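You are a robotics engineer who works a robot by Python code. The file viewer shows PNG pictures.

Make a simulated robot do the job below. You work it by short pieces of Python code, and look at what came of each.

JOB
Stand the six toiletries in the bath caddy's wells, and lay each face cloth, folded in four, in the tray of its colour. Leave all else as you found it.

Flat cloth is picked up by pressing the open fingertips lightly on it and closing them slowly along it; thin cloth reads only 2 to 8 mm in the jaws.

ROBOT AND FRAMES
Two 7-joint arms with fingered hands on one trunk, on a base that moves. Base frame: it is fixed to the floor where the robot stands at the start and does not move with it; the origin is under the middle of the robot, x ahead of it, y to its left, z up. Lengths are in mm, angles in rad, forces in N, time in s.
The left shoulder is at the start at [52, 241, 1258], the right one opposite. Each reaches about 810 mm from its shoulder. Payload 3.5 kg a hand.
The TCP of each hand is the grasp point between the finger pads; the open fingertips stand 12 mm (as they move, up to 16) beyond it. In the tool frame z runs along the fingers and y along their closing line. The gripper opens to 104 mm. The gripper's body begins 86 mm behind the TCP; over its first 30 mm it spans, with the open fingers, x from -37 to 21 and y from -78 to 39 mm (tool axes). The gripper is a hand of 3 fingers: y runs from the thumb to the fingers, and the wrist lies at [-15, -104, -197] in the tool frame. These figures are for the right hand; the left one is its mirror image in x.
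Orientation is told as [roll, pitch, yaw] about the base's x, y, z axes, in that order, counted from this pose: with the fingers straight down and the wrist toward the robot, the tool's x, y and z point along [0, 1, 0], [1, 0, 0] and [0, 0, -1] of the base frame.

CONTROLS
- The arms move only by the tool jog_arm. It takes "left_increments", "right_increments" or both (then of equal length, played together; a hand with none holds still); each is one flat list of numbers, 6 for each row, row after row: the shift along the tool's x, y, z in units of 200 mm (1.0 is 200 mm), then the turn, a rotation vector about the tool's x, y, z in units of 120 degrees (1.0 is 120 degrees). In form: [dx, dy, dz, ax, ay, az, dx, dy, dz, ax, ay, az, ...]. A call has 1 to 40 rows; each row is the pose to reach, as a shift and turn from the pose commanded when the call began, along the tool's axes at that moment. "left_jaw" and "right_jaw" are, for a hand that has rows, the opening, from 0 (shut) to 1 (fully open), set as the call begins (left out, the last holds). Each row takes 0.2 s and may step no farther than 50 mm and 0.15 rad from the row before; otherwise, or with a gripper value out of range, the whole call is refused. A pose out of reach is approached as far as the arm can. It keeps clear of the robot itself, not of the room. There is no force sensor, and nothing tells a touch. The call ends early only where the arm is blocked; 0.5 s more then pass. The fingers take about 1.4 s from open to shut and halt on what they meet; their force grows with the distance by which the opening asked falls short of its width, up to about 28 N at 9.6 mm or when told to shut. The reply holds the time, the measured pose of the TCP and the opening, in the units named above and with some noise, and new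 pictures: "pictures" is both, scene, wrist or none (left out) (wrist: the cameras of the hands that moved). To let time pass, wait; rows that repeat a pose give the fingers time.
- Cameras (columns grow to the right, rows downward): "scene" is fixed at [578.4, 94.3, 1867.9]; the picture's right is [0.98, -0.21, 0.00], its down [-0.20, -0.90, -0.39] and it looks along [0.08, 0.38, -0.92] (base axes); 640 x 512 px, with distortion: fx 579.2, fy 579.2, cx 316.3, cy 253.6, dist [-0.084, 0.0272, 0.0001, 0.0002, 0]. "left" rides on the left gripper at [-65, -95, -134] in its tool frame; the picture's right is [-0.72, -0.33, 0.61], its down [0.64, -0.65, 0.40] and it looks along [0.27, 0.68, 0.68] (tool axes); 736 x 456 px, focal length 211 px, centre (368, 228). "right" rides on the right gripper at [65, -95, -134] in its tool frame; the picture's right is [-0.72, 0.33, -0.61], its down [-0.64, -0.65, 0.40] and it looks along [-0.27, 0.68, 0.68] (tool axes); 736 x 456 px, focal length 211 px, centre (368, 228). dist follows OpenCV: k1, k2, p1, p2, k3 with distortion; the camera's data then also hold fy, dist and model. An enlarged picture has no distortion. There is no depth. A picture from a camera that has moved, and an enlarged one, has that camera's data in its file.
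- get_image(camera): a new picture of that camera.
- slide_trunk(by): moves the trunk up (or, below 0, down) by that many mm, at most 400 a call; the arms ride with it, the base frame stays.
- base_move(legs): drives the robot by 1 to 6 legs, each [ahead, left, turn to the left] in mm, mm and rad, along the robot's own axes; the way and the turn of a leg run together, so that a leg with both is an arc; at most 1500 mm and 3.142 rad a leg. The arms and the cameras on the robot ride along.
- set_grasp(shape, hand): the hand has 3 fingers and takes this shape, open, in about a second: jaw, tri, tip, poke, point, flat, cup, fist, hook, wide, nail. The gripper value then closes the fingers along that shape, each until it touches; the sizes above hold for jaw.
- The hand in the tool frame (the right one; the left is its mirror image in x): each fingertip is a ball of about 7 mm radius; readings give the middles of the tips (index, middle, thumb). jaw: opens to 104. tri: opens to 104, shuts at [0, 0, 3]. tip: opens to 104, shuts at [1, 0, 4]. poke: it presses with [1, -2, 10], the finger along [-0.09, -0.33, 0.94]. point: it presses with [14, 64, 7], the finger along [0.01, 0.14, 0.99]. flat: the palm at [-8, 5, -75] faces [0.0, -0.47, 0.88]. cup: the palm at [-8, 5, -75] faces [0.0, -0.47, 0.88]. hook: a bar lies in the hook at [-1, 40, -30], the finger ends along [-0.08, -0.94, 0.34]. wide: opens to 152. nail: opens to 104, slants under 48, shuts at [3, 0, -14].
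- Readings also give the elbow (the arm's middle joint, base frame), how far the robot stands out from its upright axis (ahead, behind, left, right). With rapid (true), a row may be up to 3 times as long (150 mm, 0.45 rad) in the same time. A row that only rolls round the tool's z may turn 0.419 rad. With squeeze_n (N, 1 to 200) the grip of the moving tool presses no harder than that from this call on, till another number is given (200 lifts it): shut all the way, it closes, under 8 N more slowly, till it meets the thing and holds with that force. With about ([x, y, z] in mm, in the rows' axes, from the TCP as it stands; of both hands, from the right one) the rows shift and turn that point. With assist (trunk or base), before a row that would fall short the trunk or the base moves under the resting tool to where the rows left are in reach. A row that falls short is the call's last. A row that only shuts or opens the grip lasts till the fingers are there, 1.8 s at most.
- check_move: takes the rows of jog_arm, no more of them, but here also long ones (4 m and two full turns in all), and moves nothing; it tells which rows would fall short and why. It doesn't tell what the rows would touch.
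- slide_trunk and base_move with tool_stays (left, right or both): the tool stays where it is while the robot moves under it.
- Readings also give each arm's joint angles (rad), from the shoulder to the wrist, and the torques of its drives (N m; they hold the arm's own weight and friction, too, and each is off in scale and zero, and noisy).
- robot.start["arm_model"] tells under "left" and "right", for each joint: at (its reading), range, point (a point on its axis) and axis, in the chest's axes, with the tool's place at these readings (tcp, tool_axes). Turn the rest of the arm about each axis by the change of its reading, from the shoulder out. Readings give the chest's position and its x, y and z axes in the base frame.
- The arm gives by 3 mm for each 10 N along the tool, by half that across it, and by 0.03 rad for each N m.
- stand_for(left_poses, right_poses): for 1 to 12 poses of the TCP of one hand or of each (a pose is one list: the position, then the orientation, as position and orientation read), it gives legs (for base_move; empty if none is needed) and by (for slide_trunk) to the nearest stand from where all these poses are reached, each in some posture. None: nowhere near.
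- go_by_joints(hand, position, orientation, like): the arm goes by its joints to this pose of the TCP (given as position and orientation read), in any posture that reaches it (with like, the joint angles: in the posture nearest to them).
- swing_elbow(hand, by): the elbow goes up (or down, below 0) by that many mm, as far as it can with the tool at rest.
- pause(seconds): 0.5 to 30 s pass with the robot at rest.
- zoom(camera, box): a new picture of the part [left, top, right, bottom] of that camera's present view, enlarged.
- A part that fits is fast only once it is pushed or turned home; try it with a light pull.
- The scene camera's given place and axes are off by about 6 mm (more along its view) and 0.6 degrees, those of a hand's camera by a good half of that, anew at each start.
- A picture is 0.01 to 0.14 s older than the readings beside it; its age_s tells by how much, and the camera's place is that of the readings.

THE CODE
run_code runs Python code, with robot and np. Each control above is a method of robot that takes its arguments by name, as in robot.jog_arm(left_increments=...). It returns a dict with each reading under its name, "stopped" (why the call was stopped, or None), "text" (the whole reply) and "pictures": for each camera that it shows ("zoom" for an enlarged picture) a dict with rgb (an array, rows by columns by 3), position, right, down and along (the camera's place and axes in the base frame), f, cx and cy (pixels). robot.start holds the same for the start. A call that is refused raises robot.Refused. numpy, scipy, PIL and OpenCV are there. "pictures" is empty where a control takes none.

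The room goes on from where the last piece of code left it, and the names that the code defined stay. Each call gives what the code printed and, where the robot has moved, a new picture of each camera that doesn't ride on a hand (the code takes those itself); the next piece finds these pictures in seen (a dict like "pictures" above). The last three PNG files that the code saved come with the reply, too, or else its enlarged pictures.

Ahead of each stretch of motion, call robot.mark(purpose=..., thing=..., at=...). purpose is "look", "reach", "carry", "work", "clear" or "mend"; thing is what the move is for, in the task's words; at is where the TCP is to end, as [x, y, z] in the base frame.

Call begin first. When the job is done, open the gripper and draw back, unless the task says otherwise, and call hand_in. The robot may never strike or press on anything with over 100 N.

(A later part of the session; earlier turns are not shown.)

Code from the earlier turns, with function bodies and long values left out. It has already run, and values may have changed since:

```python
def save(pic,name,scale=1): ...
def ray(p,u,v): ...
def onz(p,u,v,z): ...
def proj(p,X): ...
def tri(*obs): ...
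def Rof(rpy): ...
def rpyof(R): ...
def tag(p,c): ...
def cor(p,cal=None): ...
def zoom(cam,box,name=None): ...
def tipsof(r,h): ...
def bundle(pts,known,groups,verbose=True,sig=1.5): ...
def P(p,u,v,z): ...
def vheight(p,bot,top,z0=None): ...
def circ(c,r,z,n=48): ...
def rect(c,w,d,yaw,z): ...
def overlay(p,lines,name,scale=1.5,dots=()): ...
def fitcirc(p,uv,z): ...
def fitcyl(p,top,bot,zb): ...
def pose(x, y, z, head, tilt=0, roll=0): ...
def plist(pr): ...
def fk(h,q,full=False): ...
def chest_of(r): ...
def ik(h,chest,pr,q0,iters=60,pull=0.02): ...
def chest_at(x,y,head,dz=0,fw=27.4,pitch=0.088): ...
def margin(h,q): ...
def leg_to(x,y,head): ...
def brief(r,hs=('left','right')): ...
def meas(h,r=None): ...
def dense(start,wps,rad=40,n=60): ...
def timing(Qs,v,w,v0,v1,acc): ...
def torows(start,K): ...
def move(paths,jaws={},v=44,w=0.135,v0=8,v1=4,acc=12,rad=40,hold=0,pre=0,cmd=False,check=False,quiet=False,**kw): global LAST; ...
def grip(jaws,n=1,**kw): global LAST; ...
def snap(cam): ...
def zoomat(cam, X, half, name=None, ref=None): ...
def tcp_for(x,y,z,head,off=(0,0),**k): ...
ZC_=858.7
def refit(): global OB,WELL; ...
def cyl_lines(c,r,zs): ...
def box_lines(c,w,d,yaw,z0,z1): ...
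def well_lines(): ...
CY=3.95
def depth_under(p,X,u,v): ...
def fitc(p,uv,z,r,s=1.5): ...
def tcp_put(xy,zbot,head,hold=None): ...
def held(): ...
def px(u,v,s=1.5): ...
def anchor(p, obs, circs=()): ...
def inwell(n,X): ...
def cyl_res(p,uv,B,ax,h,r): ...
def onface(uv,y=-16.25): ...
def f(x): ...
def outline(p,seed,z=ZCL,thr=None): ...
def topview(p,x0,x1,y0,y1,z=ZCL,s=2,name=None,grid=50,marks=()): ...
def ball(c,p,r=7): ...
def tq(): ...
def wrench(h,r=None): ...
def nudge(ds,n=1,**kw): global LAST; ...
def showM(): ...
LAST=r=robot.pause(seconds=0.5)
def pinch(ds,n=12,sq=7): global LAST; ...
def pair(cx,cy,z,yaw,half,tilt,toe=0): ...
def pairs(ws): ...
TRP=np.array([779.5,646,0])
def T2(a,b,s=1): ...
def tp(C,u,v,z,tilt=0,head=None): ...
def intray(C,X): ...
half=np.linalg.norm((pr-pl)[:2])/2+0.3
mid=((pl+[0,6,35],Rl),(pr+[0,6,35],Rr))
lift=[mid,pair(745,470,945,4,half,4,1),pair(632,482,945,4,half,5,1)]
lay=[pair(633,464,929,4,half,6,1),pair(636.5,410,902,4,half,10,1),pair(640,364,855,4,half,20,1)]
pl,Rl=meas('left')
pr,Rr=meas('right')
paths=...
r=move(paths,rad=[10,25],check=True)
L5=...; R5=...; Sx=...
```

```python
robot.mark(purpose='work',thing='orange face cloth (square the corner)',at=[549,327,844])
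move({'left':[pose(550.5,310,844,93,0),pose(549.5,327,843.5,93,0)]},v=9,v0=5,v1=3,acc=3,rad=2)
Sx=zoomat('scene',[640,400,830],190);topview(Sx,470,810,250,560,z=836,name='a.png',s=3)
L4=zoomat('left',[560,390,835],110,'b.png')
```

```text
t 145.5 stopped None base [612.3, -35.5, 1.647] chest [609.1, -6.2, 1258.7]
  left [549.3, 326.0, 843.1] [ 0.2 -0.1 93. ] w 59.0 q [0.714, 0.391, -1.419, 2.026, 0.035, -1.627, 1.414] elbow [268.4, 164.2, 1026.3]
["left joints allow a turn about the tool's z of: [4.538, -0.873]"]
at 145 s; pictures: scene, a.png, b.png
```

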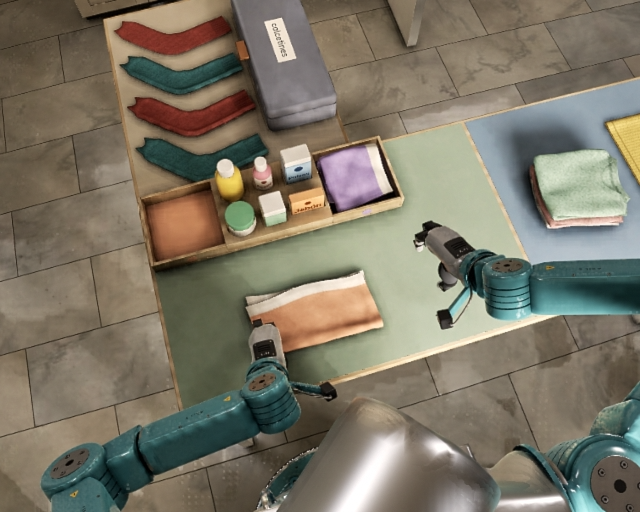

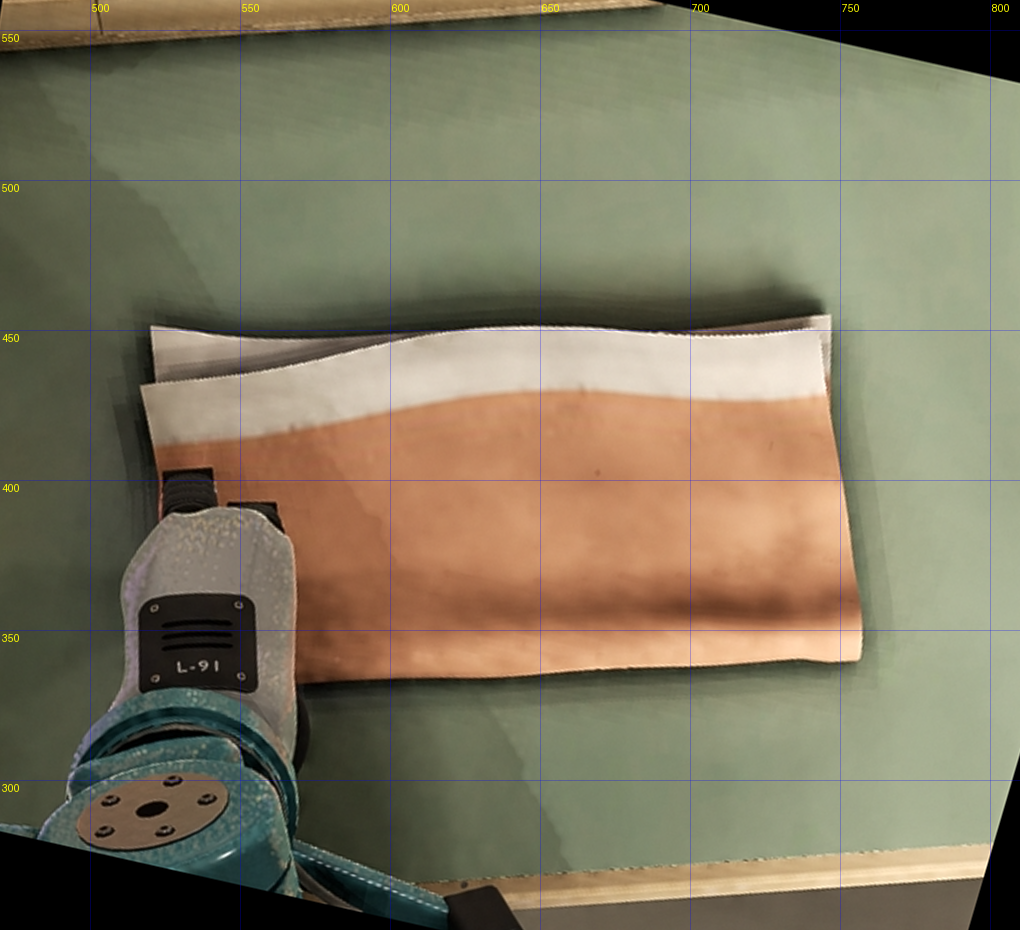

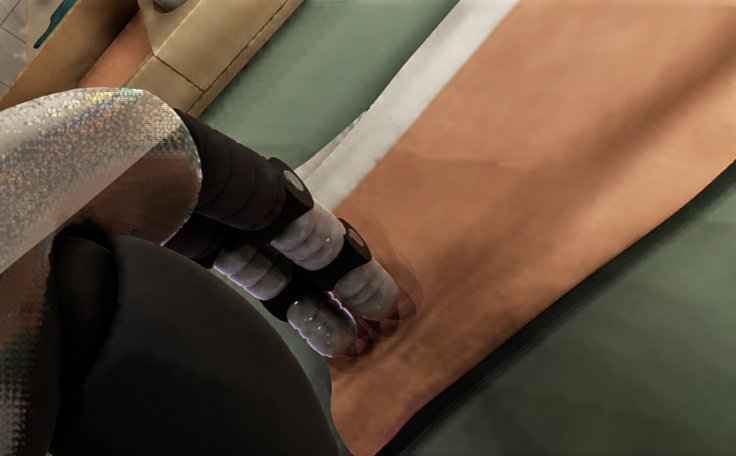

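```python
pl,Rl=meas('left')
move({'left':[(pl+[0,0,-4.3],Rl),(pl+[-0.7,13,-4.3],Rl)]},v=5,v0=4,v1=3,acc=3,rad=1);showM()
Sx=zoomat('scene',[640,400,830],190);topview(Sx,470,810,250,560,z=836,name='a.png',s=3)
L4=zoomat('left',[560,390,835],110,'b.png')
```

```text
t 146.6 stopped None base [612.3, -35.5, 1.647] chest [609.1, -6.3, 1258.8]
  left [548.1, 340.0, 840.4] [ 0.2 -0.1 93. ] w 59.2 q [0.724, 0.386, -1.403, 1.979, 0.052, -1.587, 1.396] elbow [270.9, 167.2, 1026.2]
["left joints allow a turn about the tool's z of: [1.396, -0.698]"]
{'left': [-0.62, -0.13, -0.04], 'right': [-0.56, 0.09, -0.07]}
at 147 s; pictures: scene, a.png, b.png
```

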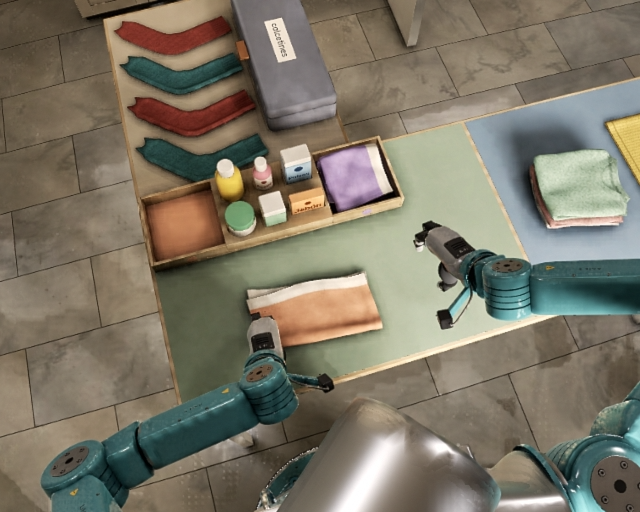

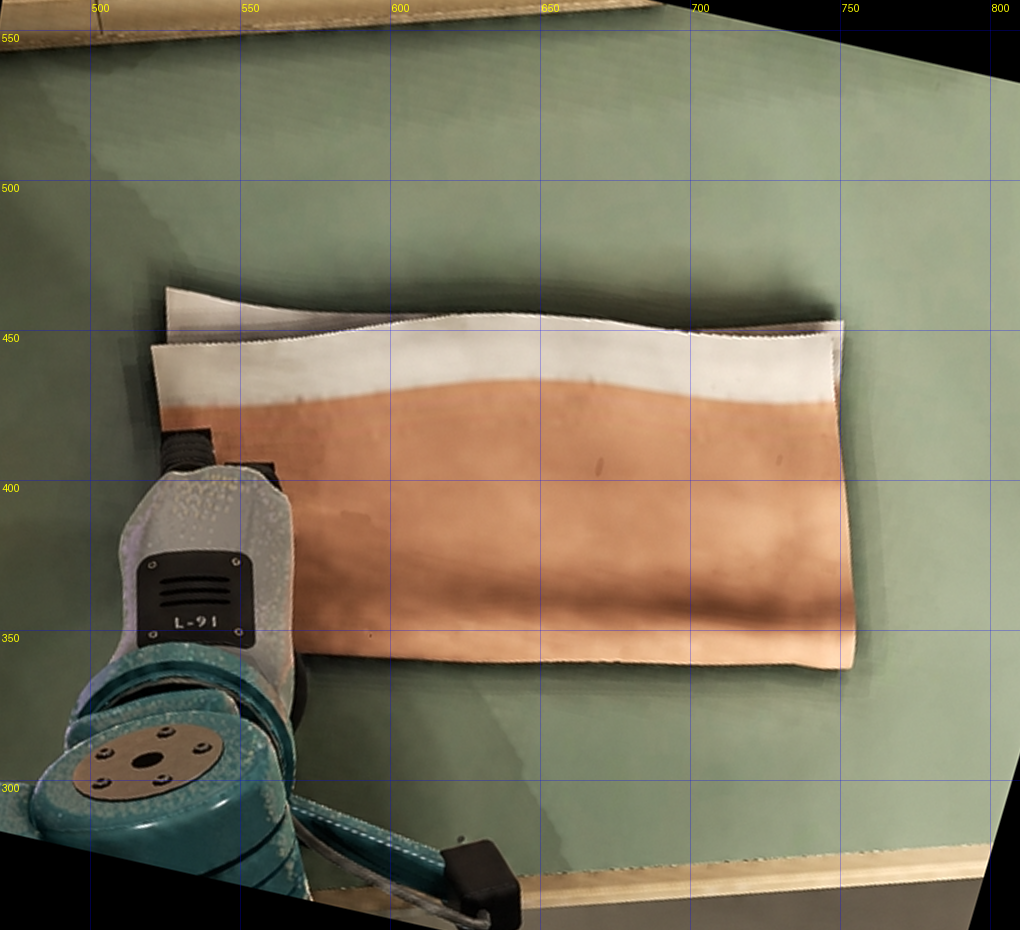

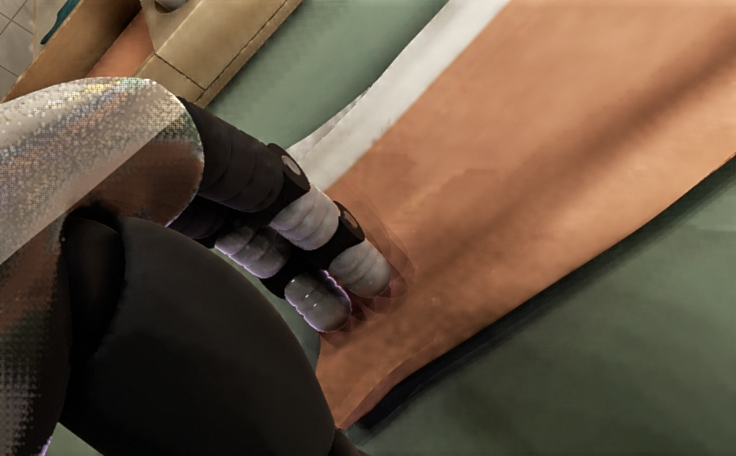

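```python
pl,Rl=meas('left');g=pose(631,389,837.5,-1.5,0.8)
path=[(pl+[3,0,42],Rl),(g[0]+[0,0,45],g[1]),g]
r=move({'left':path},rad=[20,25],check=True)
if 'every row is in reach' in r['text']:
    robot.mark(purpose='reach',thing='orange face cloth (second fold)',at=[631,389,836])
    move({'left':path},rad=[20,25],v0=6,v1=2,acc=7)
    tq();showM();tl=tipsof(LAST,'left');print(tl)
    Sx=zoomat('scene',[640,400,830],190);topview(Sx,470,810,250,560,z=836,name='a.png',s=3,marks=tl)
    L5=snap('left');R5=snap('right');topview(L5,490,790,300,500,z=836,name='b.png',s=3,marks=tl);topview(R5,490,790,300,500,z=836,name='c.png',s=3,marks=tl)
```

```text
17 rows: every row is in reach
left fingertips at the last pose, as now bent (base frame): [[668.0, 381.0, 833.0], [669.0, 398.0, 833.0], [593.0, 389.0, 833.0]]
t 150.9 stopped None base [612.3, -35.5, 1.647] chest [608.0, -6.0, 1260.6]
  left [630.5, 388.8, 837.7] [ 0.1 -1.2 -1.3] w 60.7 q [1.131, 0.253, -1.555, 1.33, 1.55, -0.805, -0.77] elbow [303.2, 249.6, 1105.6]
["left joints allow a turn about the tool's z of: [1.047, -2.443]"]
{'left': [10.32, -2.35, 4.16, 2.21, 0.08, 0.37, 0.11], 'right': [7.05, 0.3, 5.32, 1.44, -0.45, 0.21, 0.0]}
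{'left': [-0.27, 0.14, -0.24], 'right': [-0.57, 0.12, -0.09]}
[[666.1 382.7 834.5]
 [668.1 398.5 835.2]
 [593.4 390.2 833.5]]
at 151 s; pictures: scene, a.png, b.png, c.png
```

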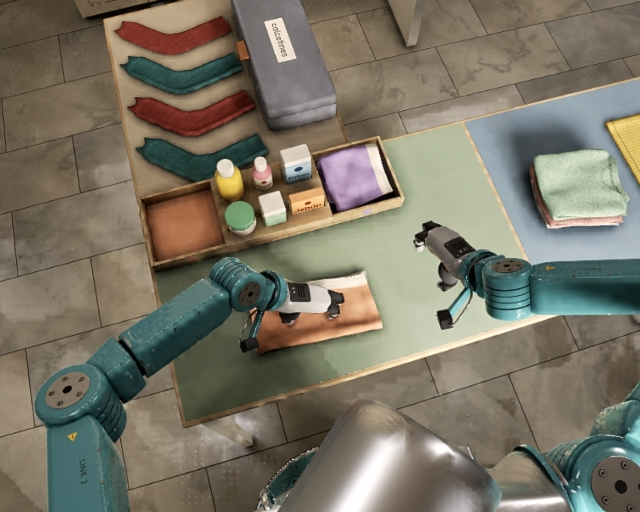

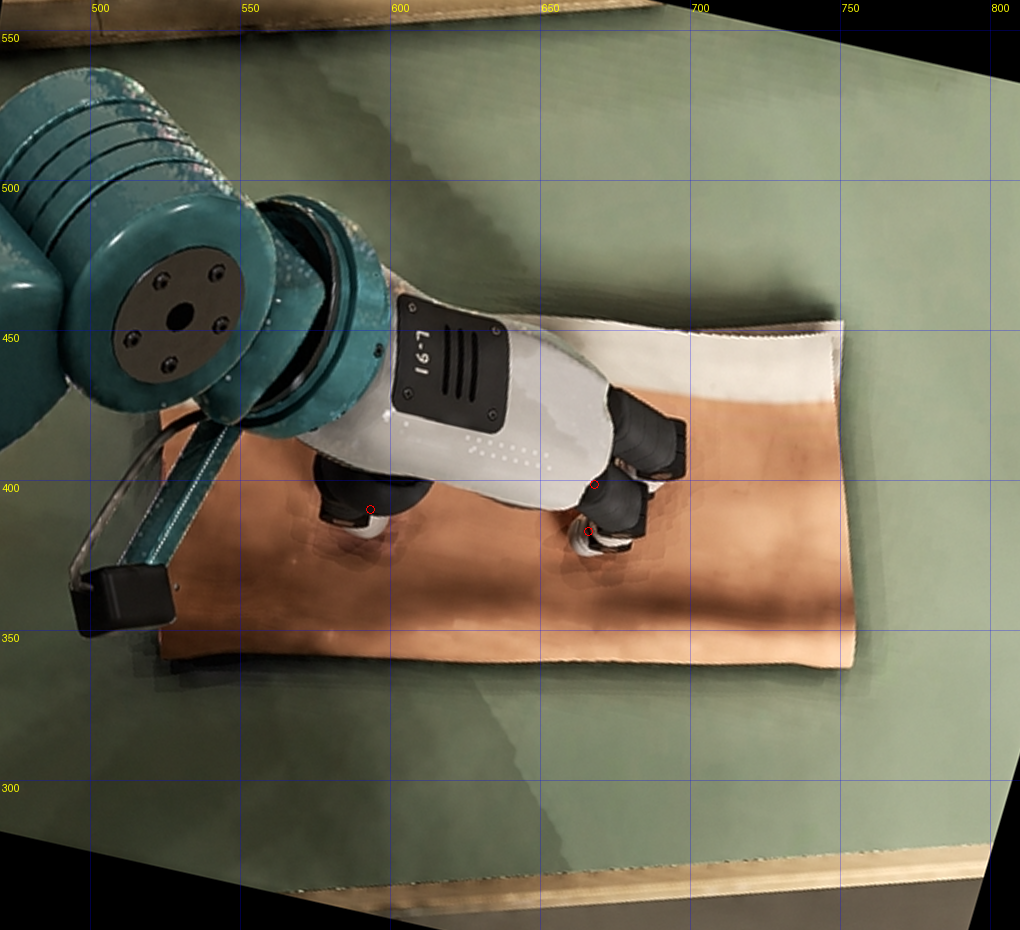

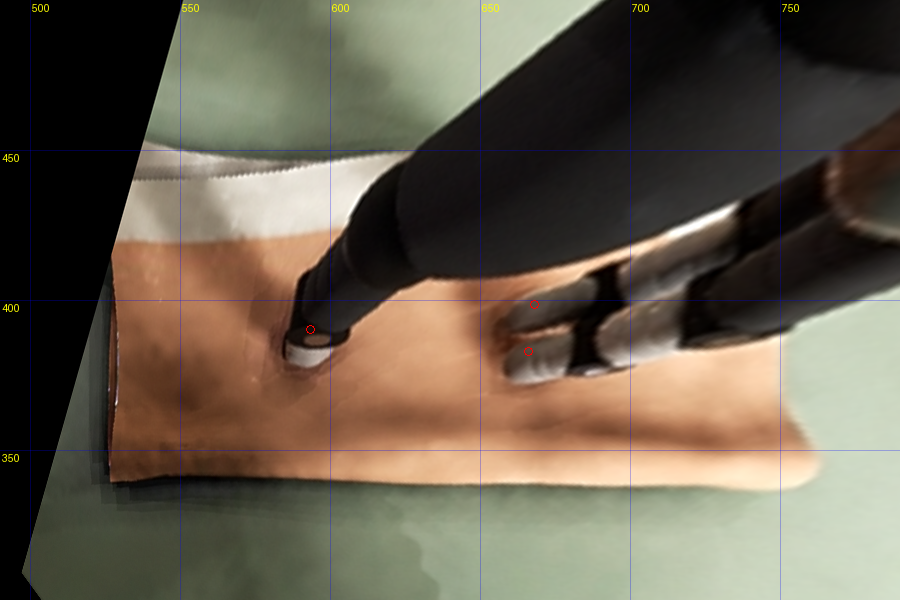

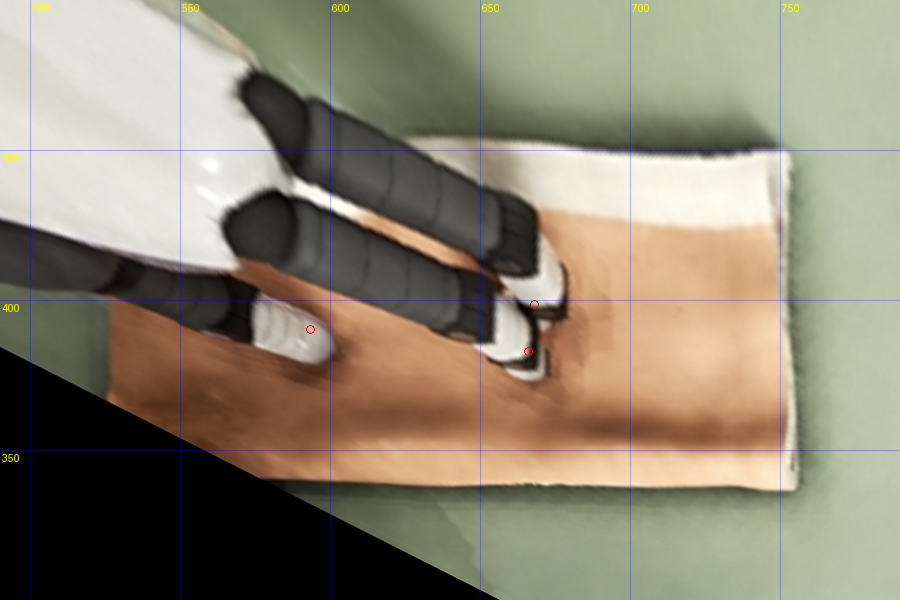

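```python
robot.mark(purpose='work',thing='orange face cloth (second fold)',at=[631,389,960])
pinch({'left':-1.2},n=13);tq();showM()
Sx=zoomat('scene',[640,400,830],190);topview(Sx,470,810,250,560,z=836,name='a.png',s=3)
L4=zoomat('left',[610,390,835],150,'b.png');R4=zoomat('right',[670,390,835],130,'c.png')
```

```text
t 154.0 stopped None base [612.3, -35.5, 1.647] chest [608.0, -6.1, 1260.5]
  left [632.5, 387.9, 837.5] [ 0.1 -1.3 -1.5] w 0.4 q [1.129, 0.251, -1.553, 1.328, 1.55, -0.803, -0.77] elbow [303.2, 249.6, 1105.6]
  tips [[-5.9, 5.2, 5.3], [12.6, 4.6, 4.4], [0.4, -15.0, 3.7]]
{'left': [9.56, -0.73, 3.58, 1.81, -0.02, 0.12, 0.02], 'right': [7.32, 0.42, 5.32, 1.41, -0.44, 0.18, -0.03]}
{'left': [-0.05, 0.08, -0.09], 'right': [-0.54, 0.09, -0.1]}
at 154 s; pictures: scene, a.png, b.png, c.png
```

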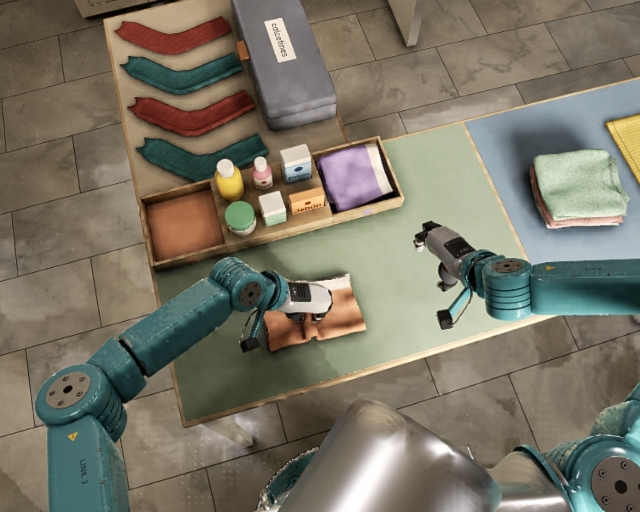

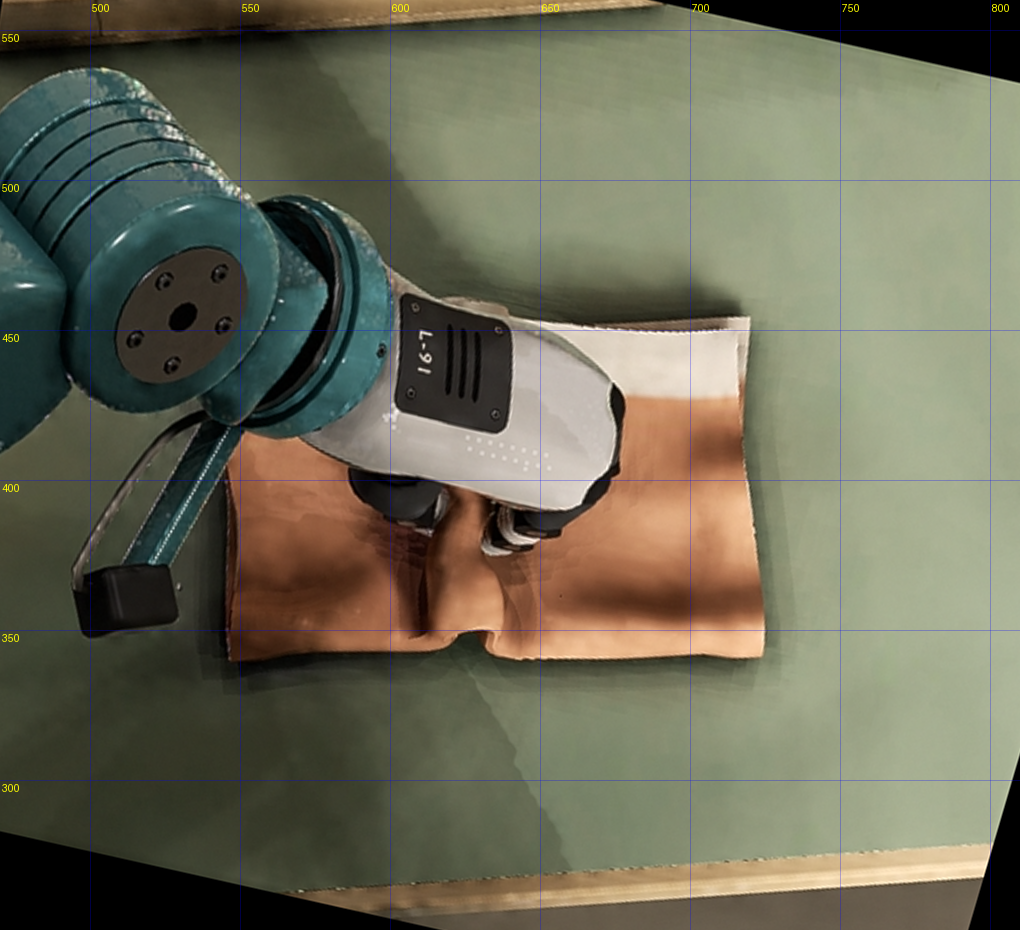

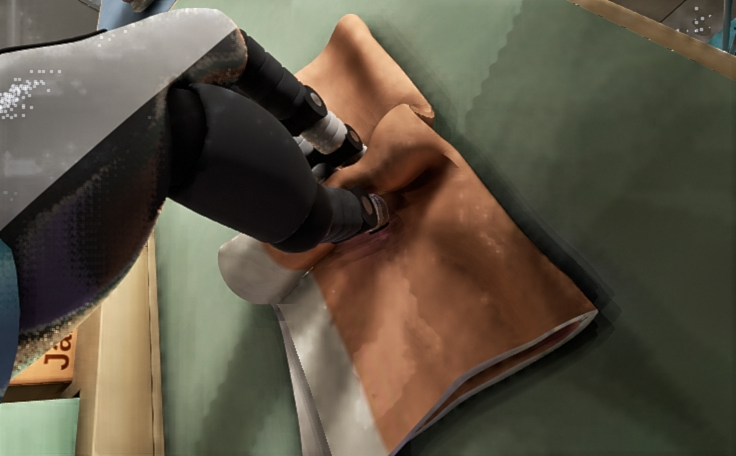

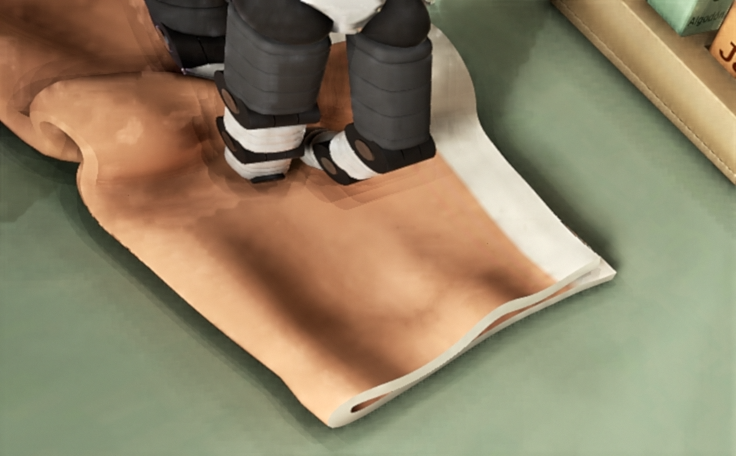

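```python
TRO=np.array([428.8,621.3,0])
pl,Rl=meas('left')
path=[(pl+[-5,0,125],Rl),tp(TRO,11,-150,962)]
full=[tp(TRO,11,-110,945),tp(TRO,11,-72,932),tp(TRO,11,-42,921),tp(TRO,11,-17,903),tp(TRO,11,8,884),tp(TRO,11,33,873)]
r=move({'left':path+full},rad=[35]+[20]*7,v=32,w=0.11,check=True)
if 'every row is in reach' in r['text']:
    robot.mark(purpose='carry',thing='orange face cloth',at=[437,655,873])
    move({'left':path},jaws={'left':0},rad=35,v=32,w=0.11,v0=5,acc=6,squeeze_n=8)
    print(LAST['left_fingertips'])
    p,R=meas('left')
    L4=zoomat('left',p+[0,0,-45],150,'a.png')
    Sx=zoomat('scene',p+[0,30,-60],150,'b.png')
```

```text
27 rows: left hand would fall short: row 27 (row 27: the arm is stretched; short by 5.0 mm and 0.0 rad; the last pose is in reach with the trunk moved by -100.0 mm; with assist the robot looks for a place from which the rows are in reach)
left fingertips at the last pose, as now bent (base frame): [[442.0, 660.0, 867.0], [424.0, 659.0, 868.0], [437.0, 639.0, 868.0]]
at 154 s; pictures: scene
```

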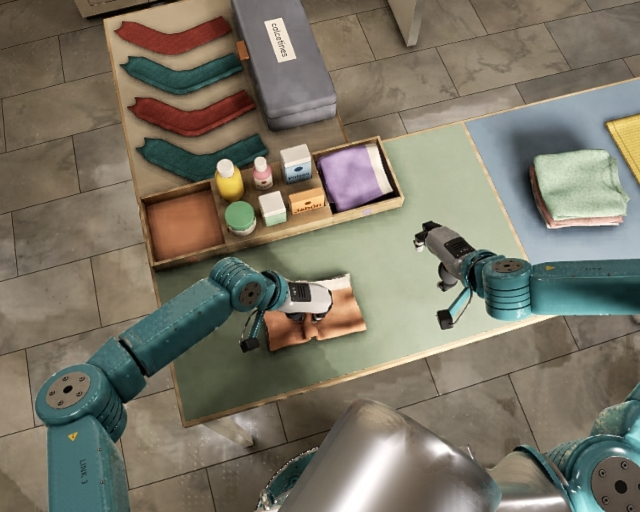

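```python
full=[tp(TRO,11,-110,945),tp(TRO,11,-72,932),tp(TRO,11,-42,921),tp(TRO,11,-17,903,1),tp(TRO,11,8,884,2.5),tp(TRO,11,32,873,4)]
r=move({'left':path+full},rad=[35]+[20]*7,v=32,w=0.11,check=True)
if 'every row is in reach' in r['text']:
    robot.mark(purpose='carry',thing='orange face cloth',at=[437,655,873])
    move({'left':path},jaws={'left':0},rad=35,v=32,w=0.11,v0=5,acc=6,squeeze_n=8)
    print(LAST['left_fingertips'])
    p,R=meas('left')
    L4=zoomat('left',p+[0,0,-45],150,'a.png')
    Sx=zoomat('scene',p+[0,30,-60],150,'b.png')
```

```text
27 rows: every row is in reach
left fingertips at the last pose, as now bent (base frame): [[442.0, 659.0, 867.0], [424.0, 658.0, 868.0], [437.0, 638.0, 867.0]]
t 158.9 stopped None base [612.3, -35.5, 1.647] chest [609.8, -5.2, 1259.2]
  left [450.0, 473.1, 961.2] [ 0.4 -0.3 93.9] w 0.4 q [1.269, 0.618, -1.419, 1.874, 0.623, -1.384, 1.278] elbow [199.6, 228.3, 1161.8]
["left joints allow a turn about the tool's z of: [2.618, -2.443]"]
[[-5.0, 2.5, 4.6], [10.9, 5.2, 5.6], [4.7, -16.5, 3.7]]
at 160 s; pictures: scene, a.png, b.png
```

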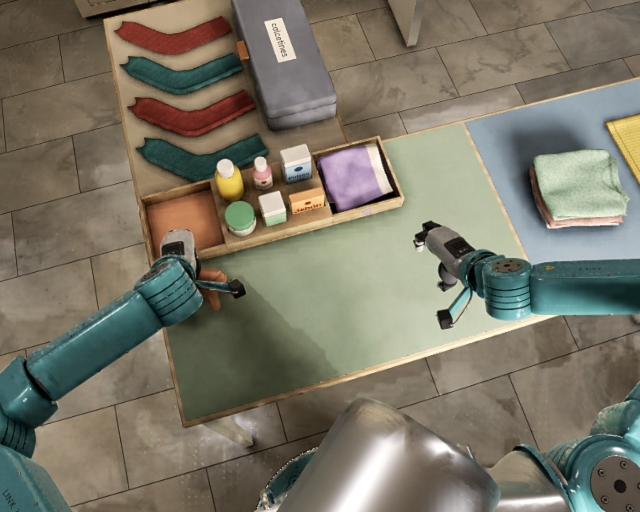

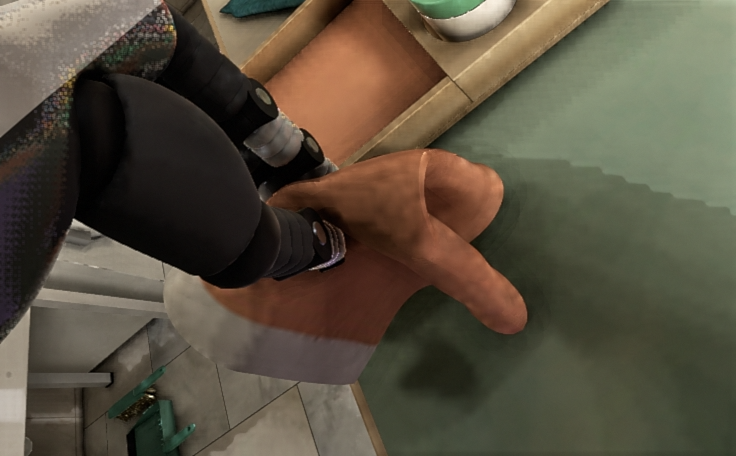

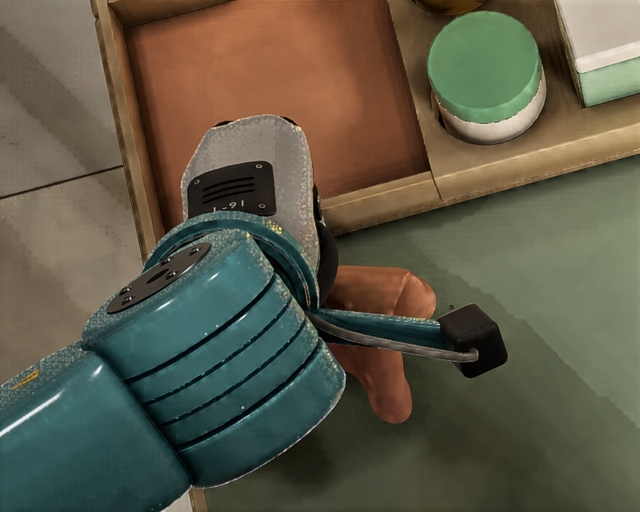

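```python
move({'left':full[:4]},rad=20,v=16,v0=5,v1=5,acc=5)
p,R=meas('left');print(intray(TRO,p))
L4=zoomat('left',p+[0,-35,-30],140,'a.png')
Sx=zoomat('scene',p+[0,-15,-40],130,'b.png')
topview(Sx,330,530,490,710,z=872,name='c.png',s=4)
```

```text
t 162.9 stopped None base [612.3, -35.5, 1.647] chest [610.3, -5.9, 1260.3]
  left [440.7, 604.2, 901.5] [-0.1 -0.9 94.2] w 0.4 q [1.262, 0.311, -1.405, 1.068, 0.691, -0.976, 0.953] elbow [282.3, 262.7, 1149.5]
["left joints allow a turn about the tool's z of: [0.873, -0.873]"]
[ 10.7 -17.9 901.5]
at 163 s; pictures: scene, a.png, b.png, c.png
```

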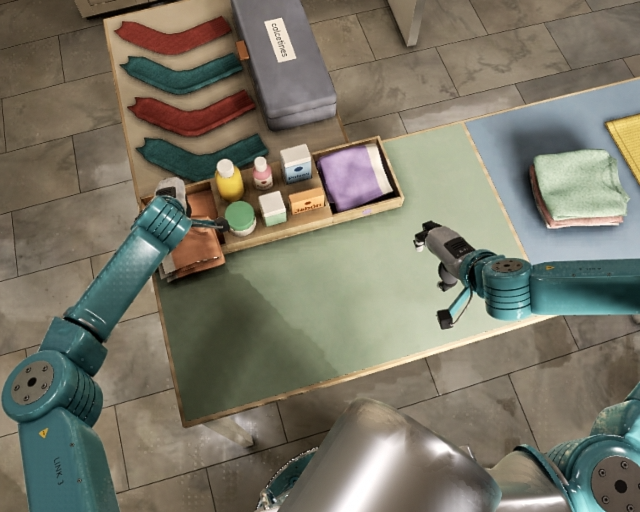

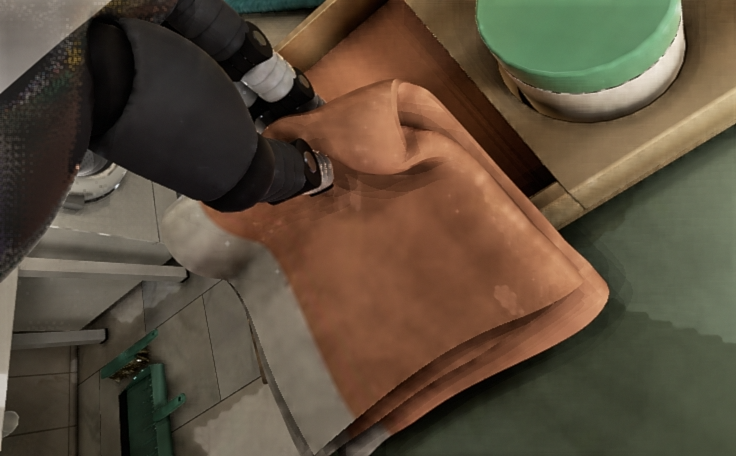

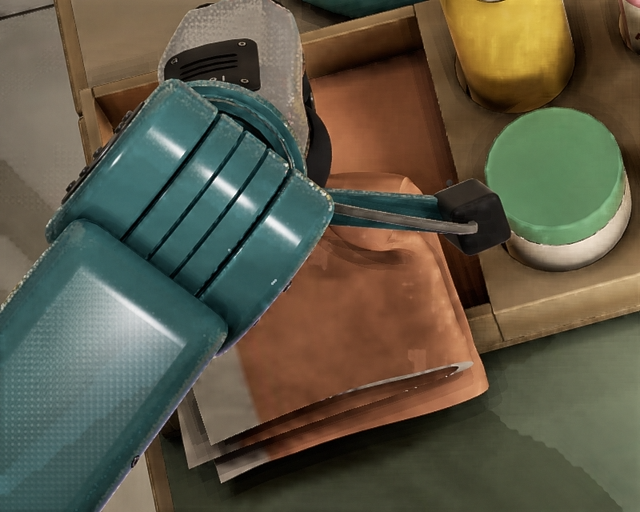

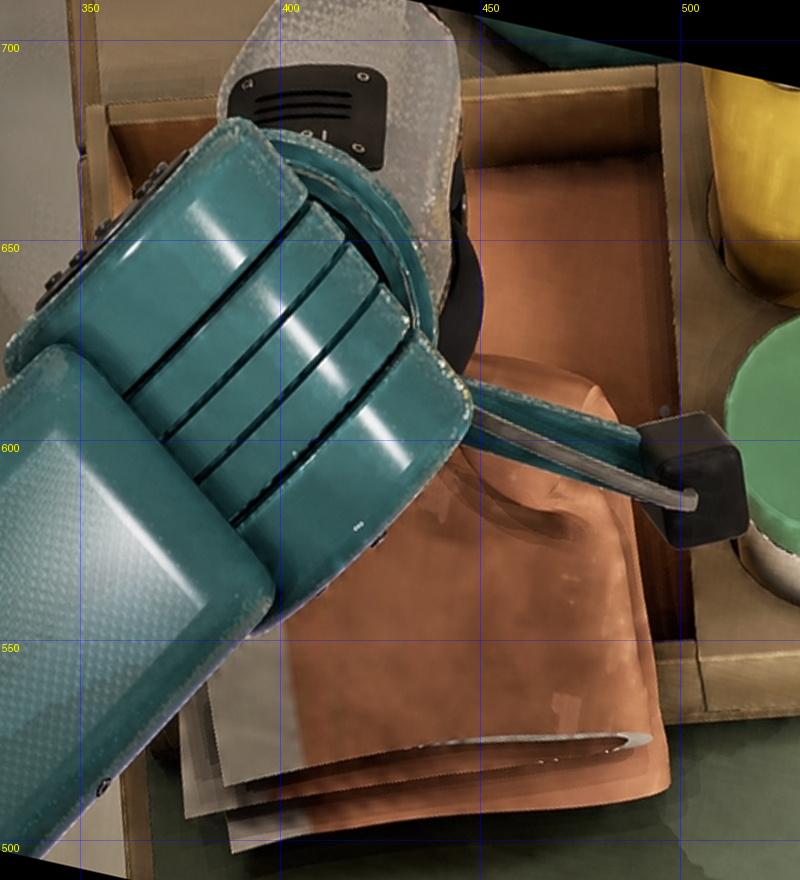

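```python
rest=[tp(TRO,11,8,884,2.5),tp(TRO,11,35,873,4.5)]
r=move({'left':rest},rad=20,v=13,v0=5,v1=4,acc=4,check=True)
move({'left':rest},rad=20,v=13,v0=5,v1=4,acc=4)
p,R=meas('left');print(intray(TRO,p))
L4=zoomat('left',TRO+[0,0,855],130,'a.png')
Sx=zoomat('scene',TRO+[0,0,855],120,'b.png')
```

```text
7 rows: every row is in reach
left fingertips at the last pose, as now bent (base frame): [[442.0, 660.0, 869.0], [426.0, 661.0, 868.0], [434.0, 640.0, 868.0]]
t 165.2 stopped None base [612.3, -35.5, 1.647] chest [610.4, -5.9, 1260.3]
  left [437.1, 656.4, 872.2] [-0.2 -4.3 93.6] w 0.4 q [1.26, 0.038, -1.36, 0.454, 0.782, -0.665, 0.67] elbow [362.4, 280.1, 1146.1]
["left joints allow a turn about the tool's z of: [0.175, -0.175]"]
[ 10.7  34.4 872.2]
at 165 s; pictures: scene, a.png, b.png
```

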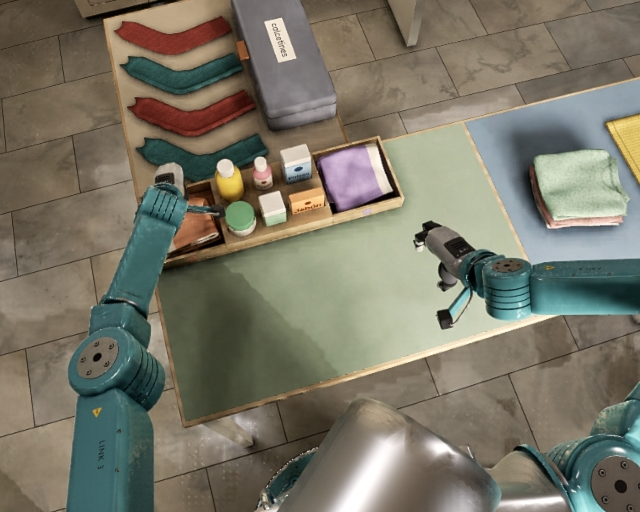

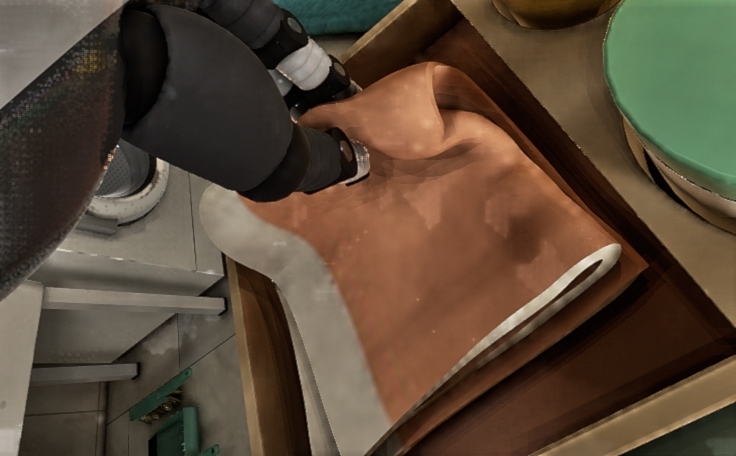

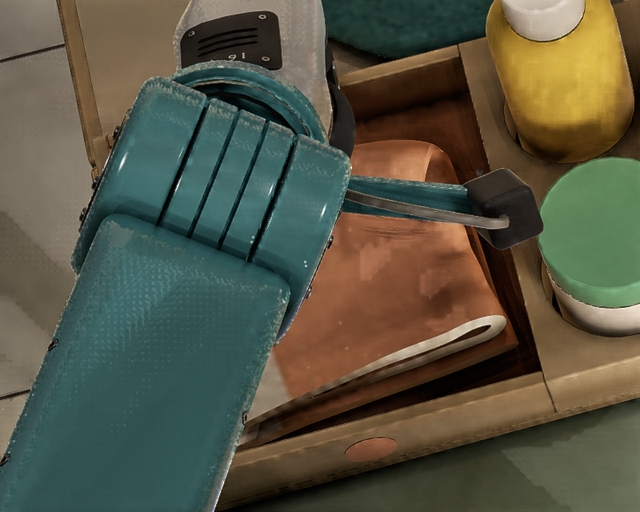

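```python
for nm,a,b in (('bottom NR',(649,265),(517,347)),('top NR',(618,247),(504,320))):
    X,e=tri((cor(L4),*a),(cor(Sx),*b));print(nm,intray(TRO,X),e)
L5=zoomat('left',TRO+[0,-25,845],160,'a.png')
topview(L5,340,520,520,720,z=842,name='b.png',s=4)
```

```text
bottom NR [ 63.4 -43.2 827.2] [2.146932311700733, 2.146932311700818]
top NR [ 61.6 -39.6 845.6] [1.6869473467664176, 1.6869473467665028]
at 165 s; pictures: a.png, b.png
```

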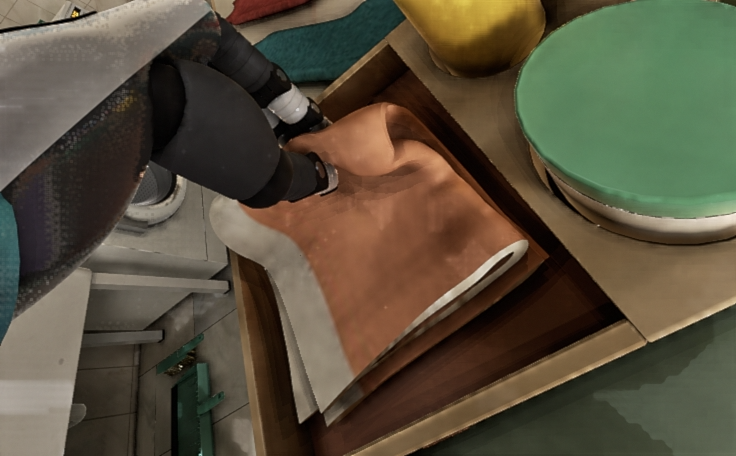

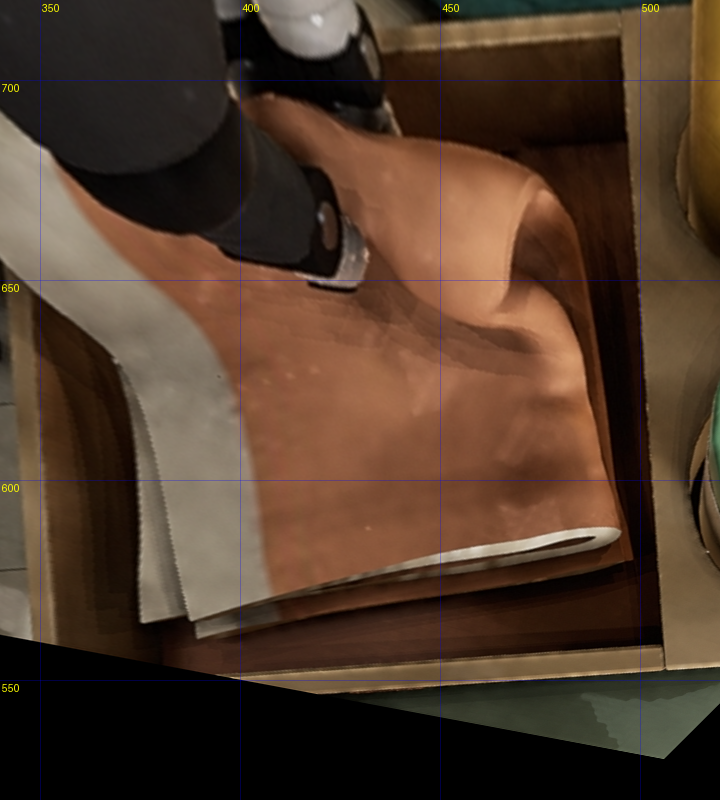

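```python
robot.mark(purpose='clear',thing='orange face cloth',at=[330,420,960])
grip({'left':50},squeeze_n=200)
L4=zoomat('left',TRO+[0,0,855],140,'a.png')
```

```text
t 166.4 stopped None base [612.3, -35.5, 1.647] chest [610.4, -5.9, 1260.3]
  left [437.3, 656.5, 872.2] [-0.2 -4.4 93.7] w 50.9 q [1.26, 0.038, -1.361, 0.454, 0.78, -0.665, 0.674] elbow [362.4, 280.1, 1146.1]
  tips [[-6.1, 32.4, 3.4], [10.3, 33.1, 3.0], [0.2, -34.3, 2.4]]
at 166 s; pictures: scene, a.png
```

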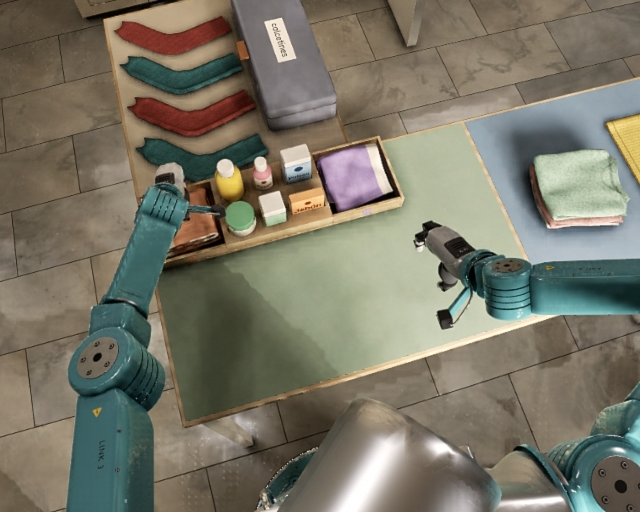

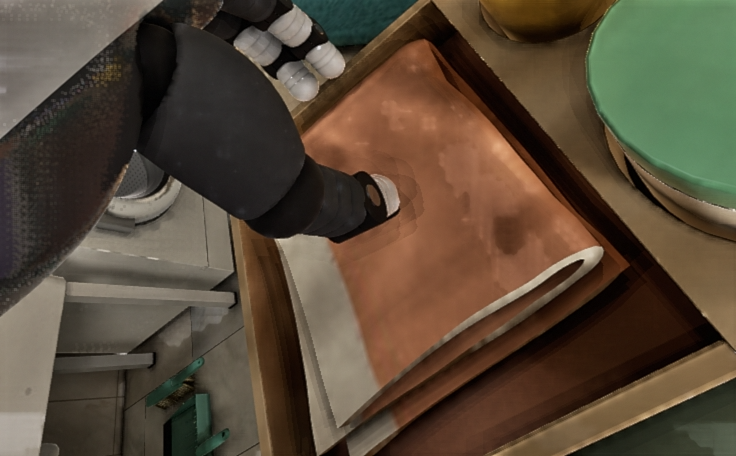

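```python
pl,Rl=meas('left')
path=[(pl+[0,-8,60],Rl),pose(330,420,960,90,5)]
r=move({'left':path},rad=30,check=True)
move({'left':path},jaws={'left':60},rad=30,v0=6,acc=8)
So=zoomat('scene',TRO+[0,0,850],110,'a.png');Sp=zoomat('scene',TRP+[0,0,850],110,'b.png')
Sx=zoomat('scene',[605,635,860],290,'c.png')
```

```text
10 rows: every row is in reach
left fingertips at the last pose, as now bent (base frame): [[337.0, 452.0, 960.0], [320.0, 452.0, 961.0], [331.0, 386.0, 956.0]]
t 169.2 stopped None base [612.3, -35.5, 1.647] chest [609.8, -5.6, 1258.8]
  left [331.1, 420.0, 962.0] [ 0.1 -5.3 90. ] w 58.0 q [1.18, 1.103, -1.407, 2.162, 0.569, -1.112, 1.18] elbow [102.5, 119.8, 1187.2]
["left joints allow a turn about the tool's z of: [3.84, -1.92]"]
at 169 s; pictures: scene, a.png, b.png, c.png
```

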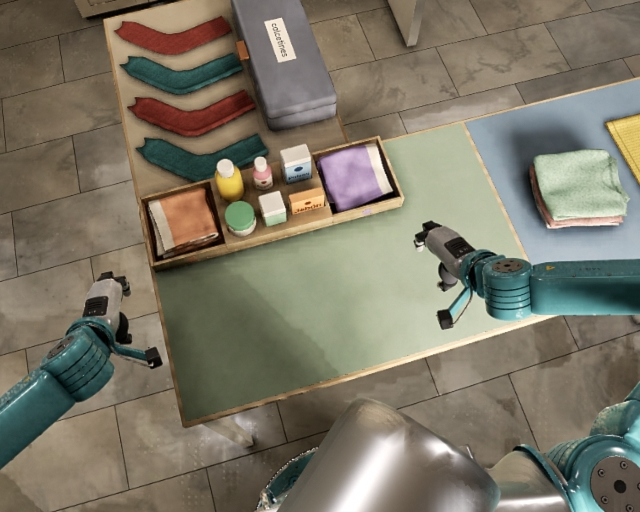

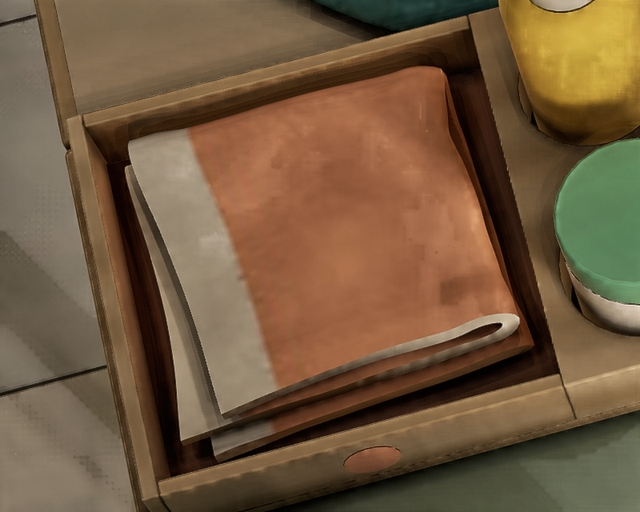

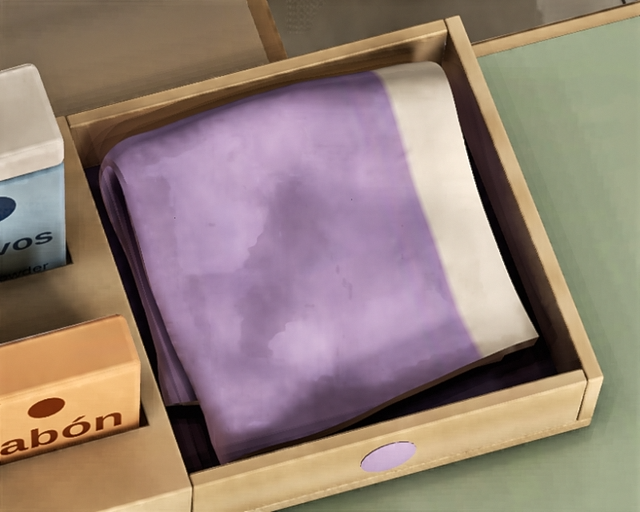

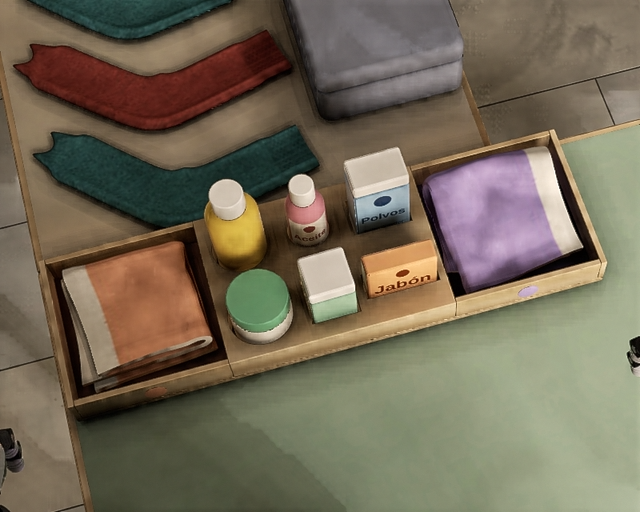

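```python
Rp=zoomat('right',TRP+[0,0,850],120)
def tray_lines(C,z): return [rect(C,140,140,CY,z)]
overlay(Rp,tray_lines(TRP,ZC_),'a.png')
Lo=zoomat('left',TRO+[0,0,850],130);overlay(Lo,tray_lines(TRO,ZC_),'b.png')
overlay(Sx,tray_lines(TRP,ZC_)+tray_lines(TRO,ZC_)+well_lines()+cyl_lines(WELL['jar']['c'],27.5,[830+64.4])+cyl_lines(WELL['yellow']['c'],14,[830+125])+cyl_lines(WELL['pink']['c'],10.5,[830+109.4])+[rect(WELL['alg']['c'],40,40,CY,909),rect(WELL['soap']['c'],64,20,CY,897),rect(WELL['pol']['c'],50,32,CY,932)],'c.png',scale=2)
```

```text
at 169 s; pictures: a.png, b.png, c.png
```

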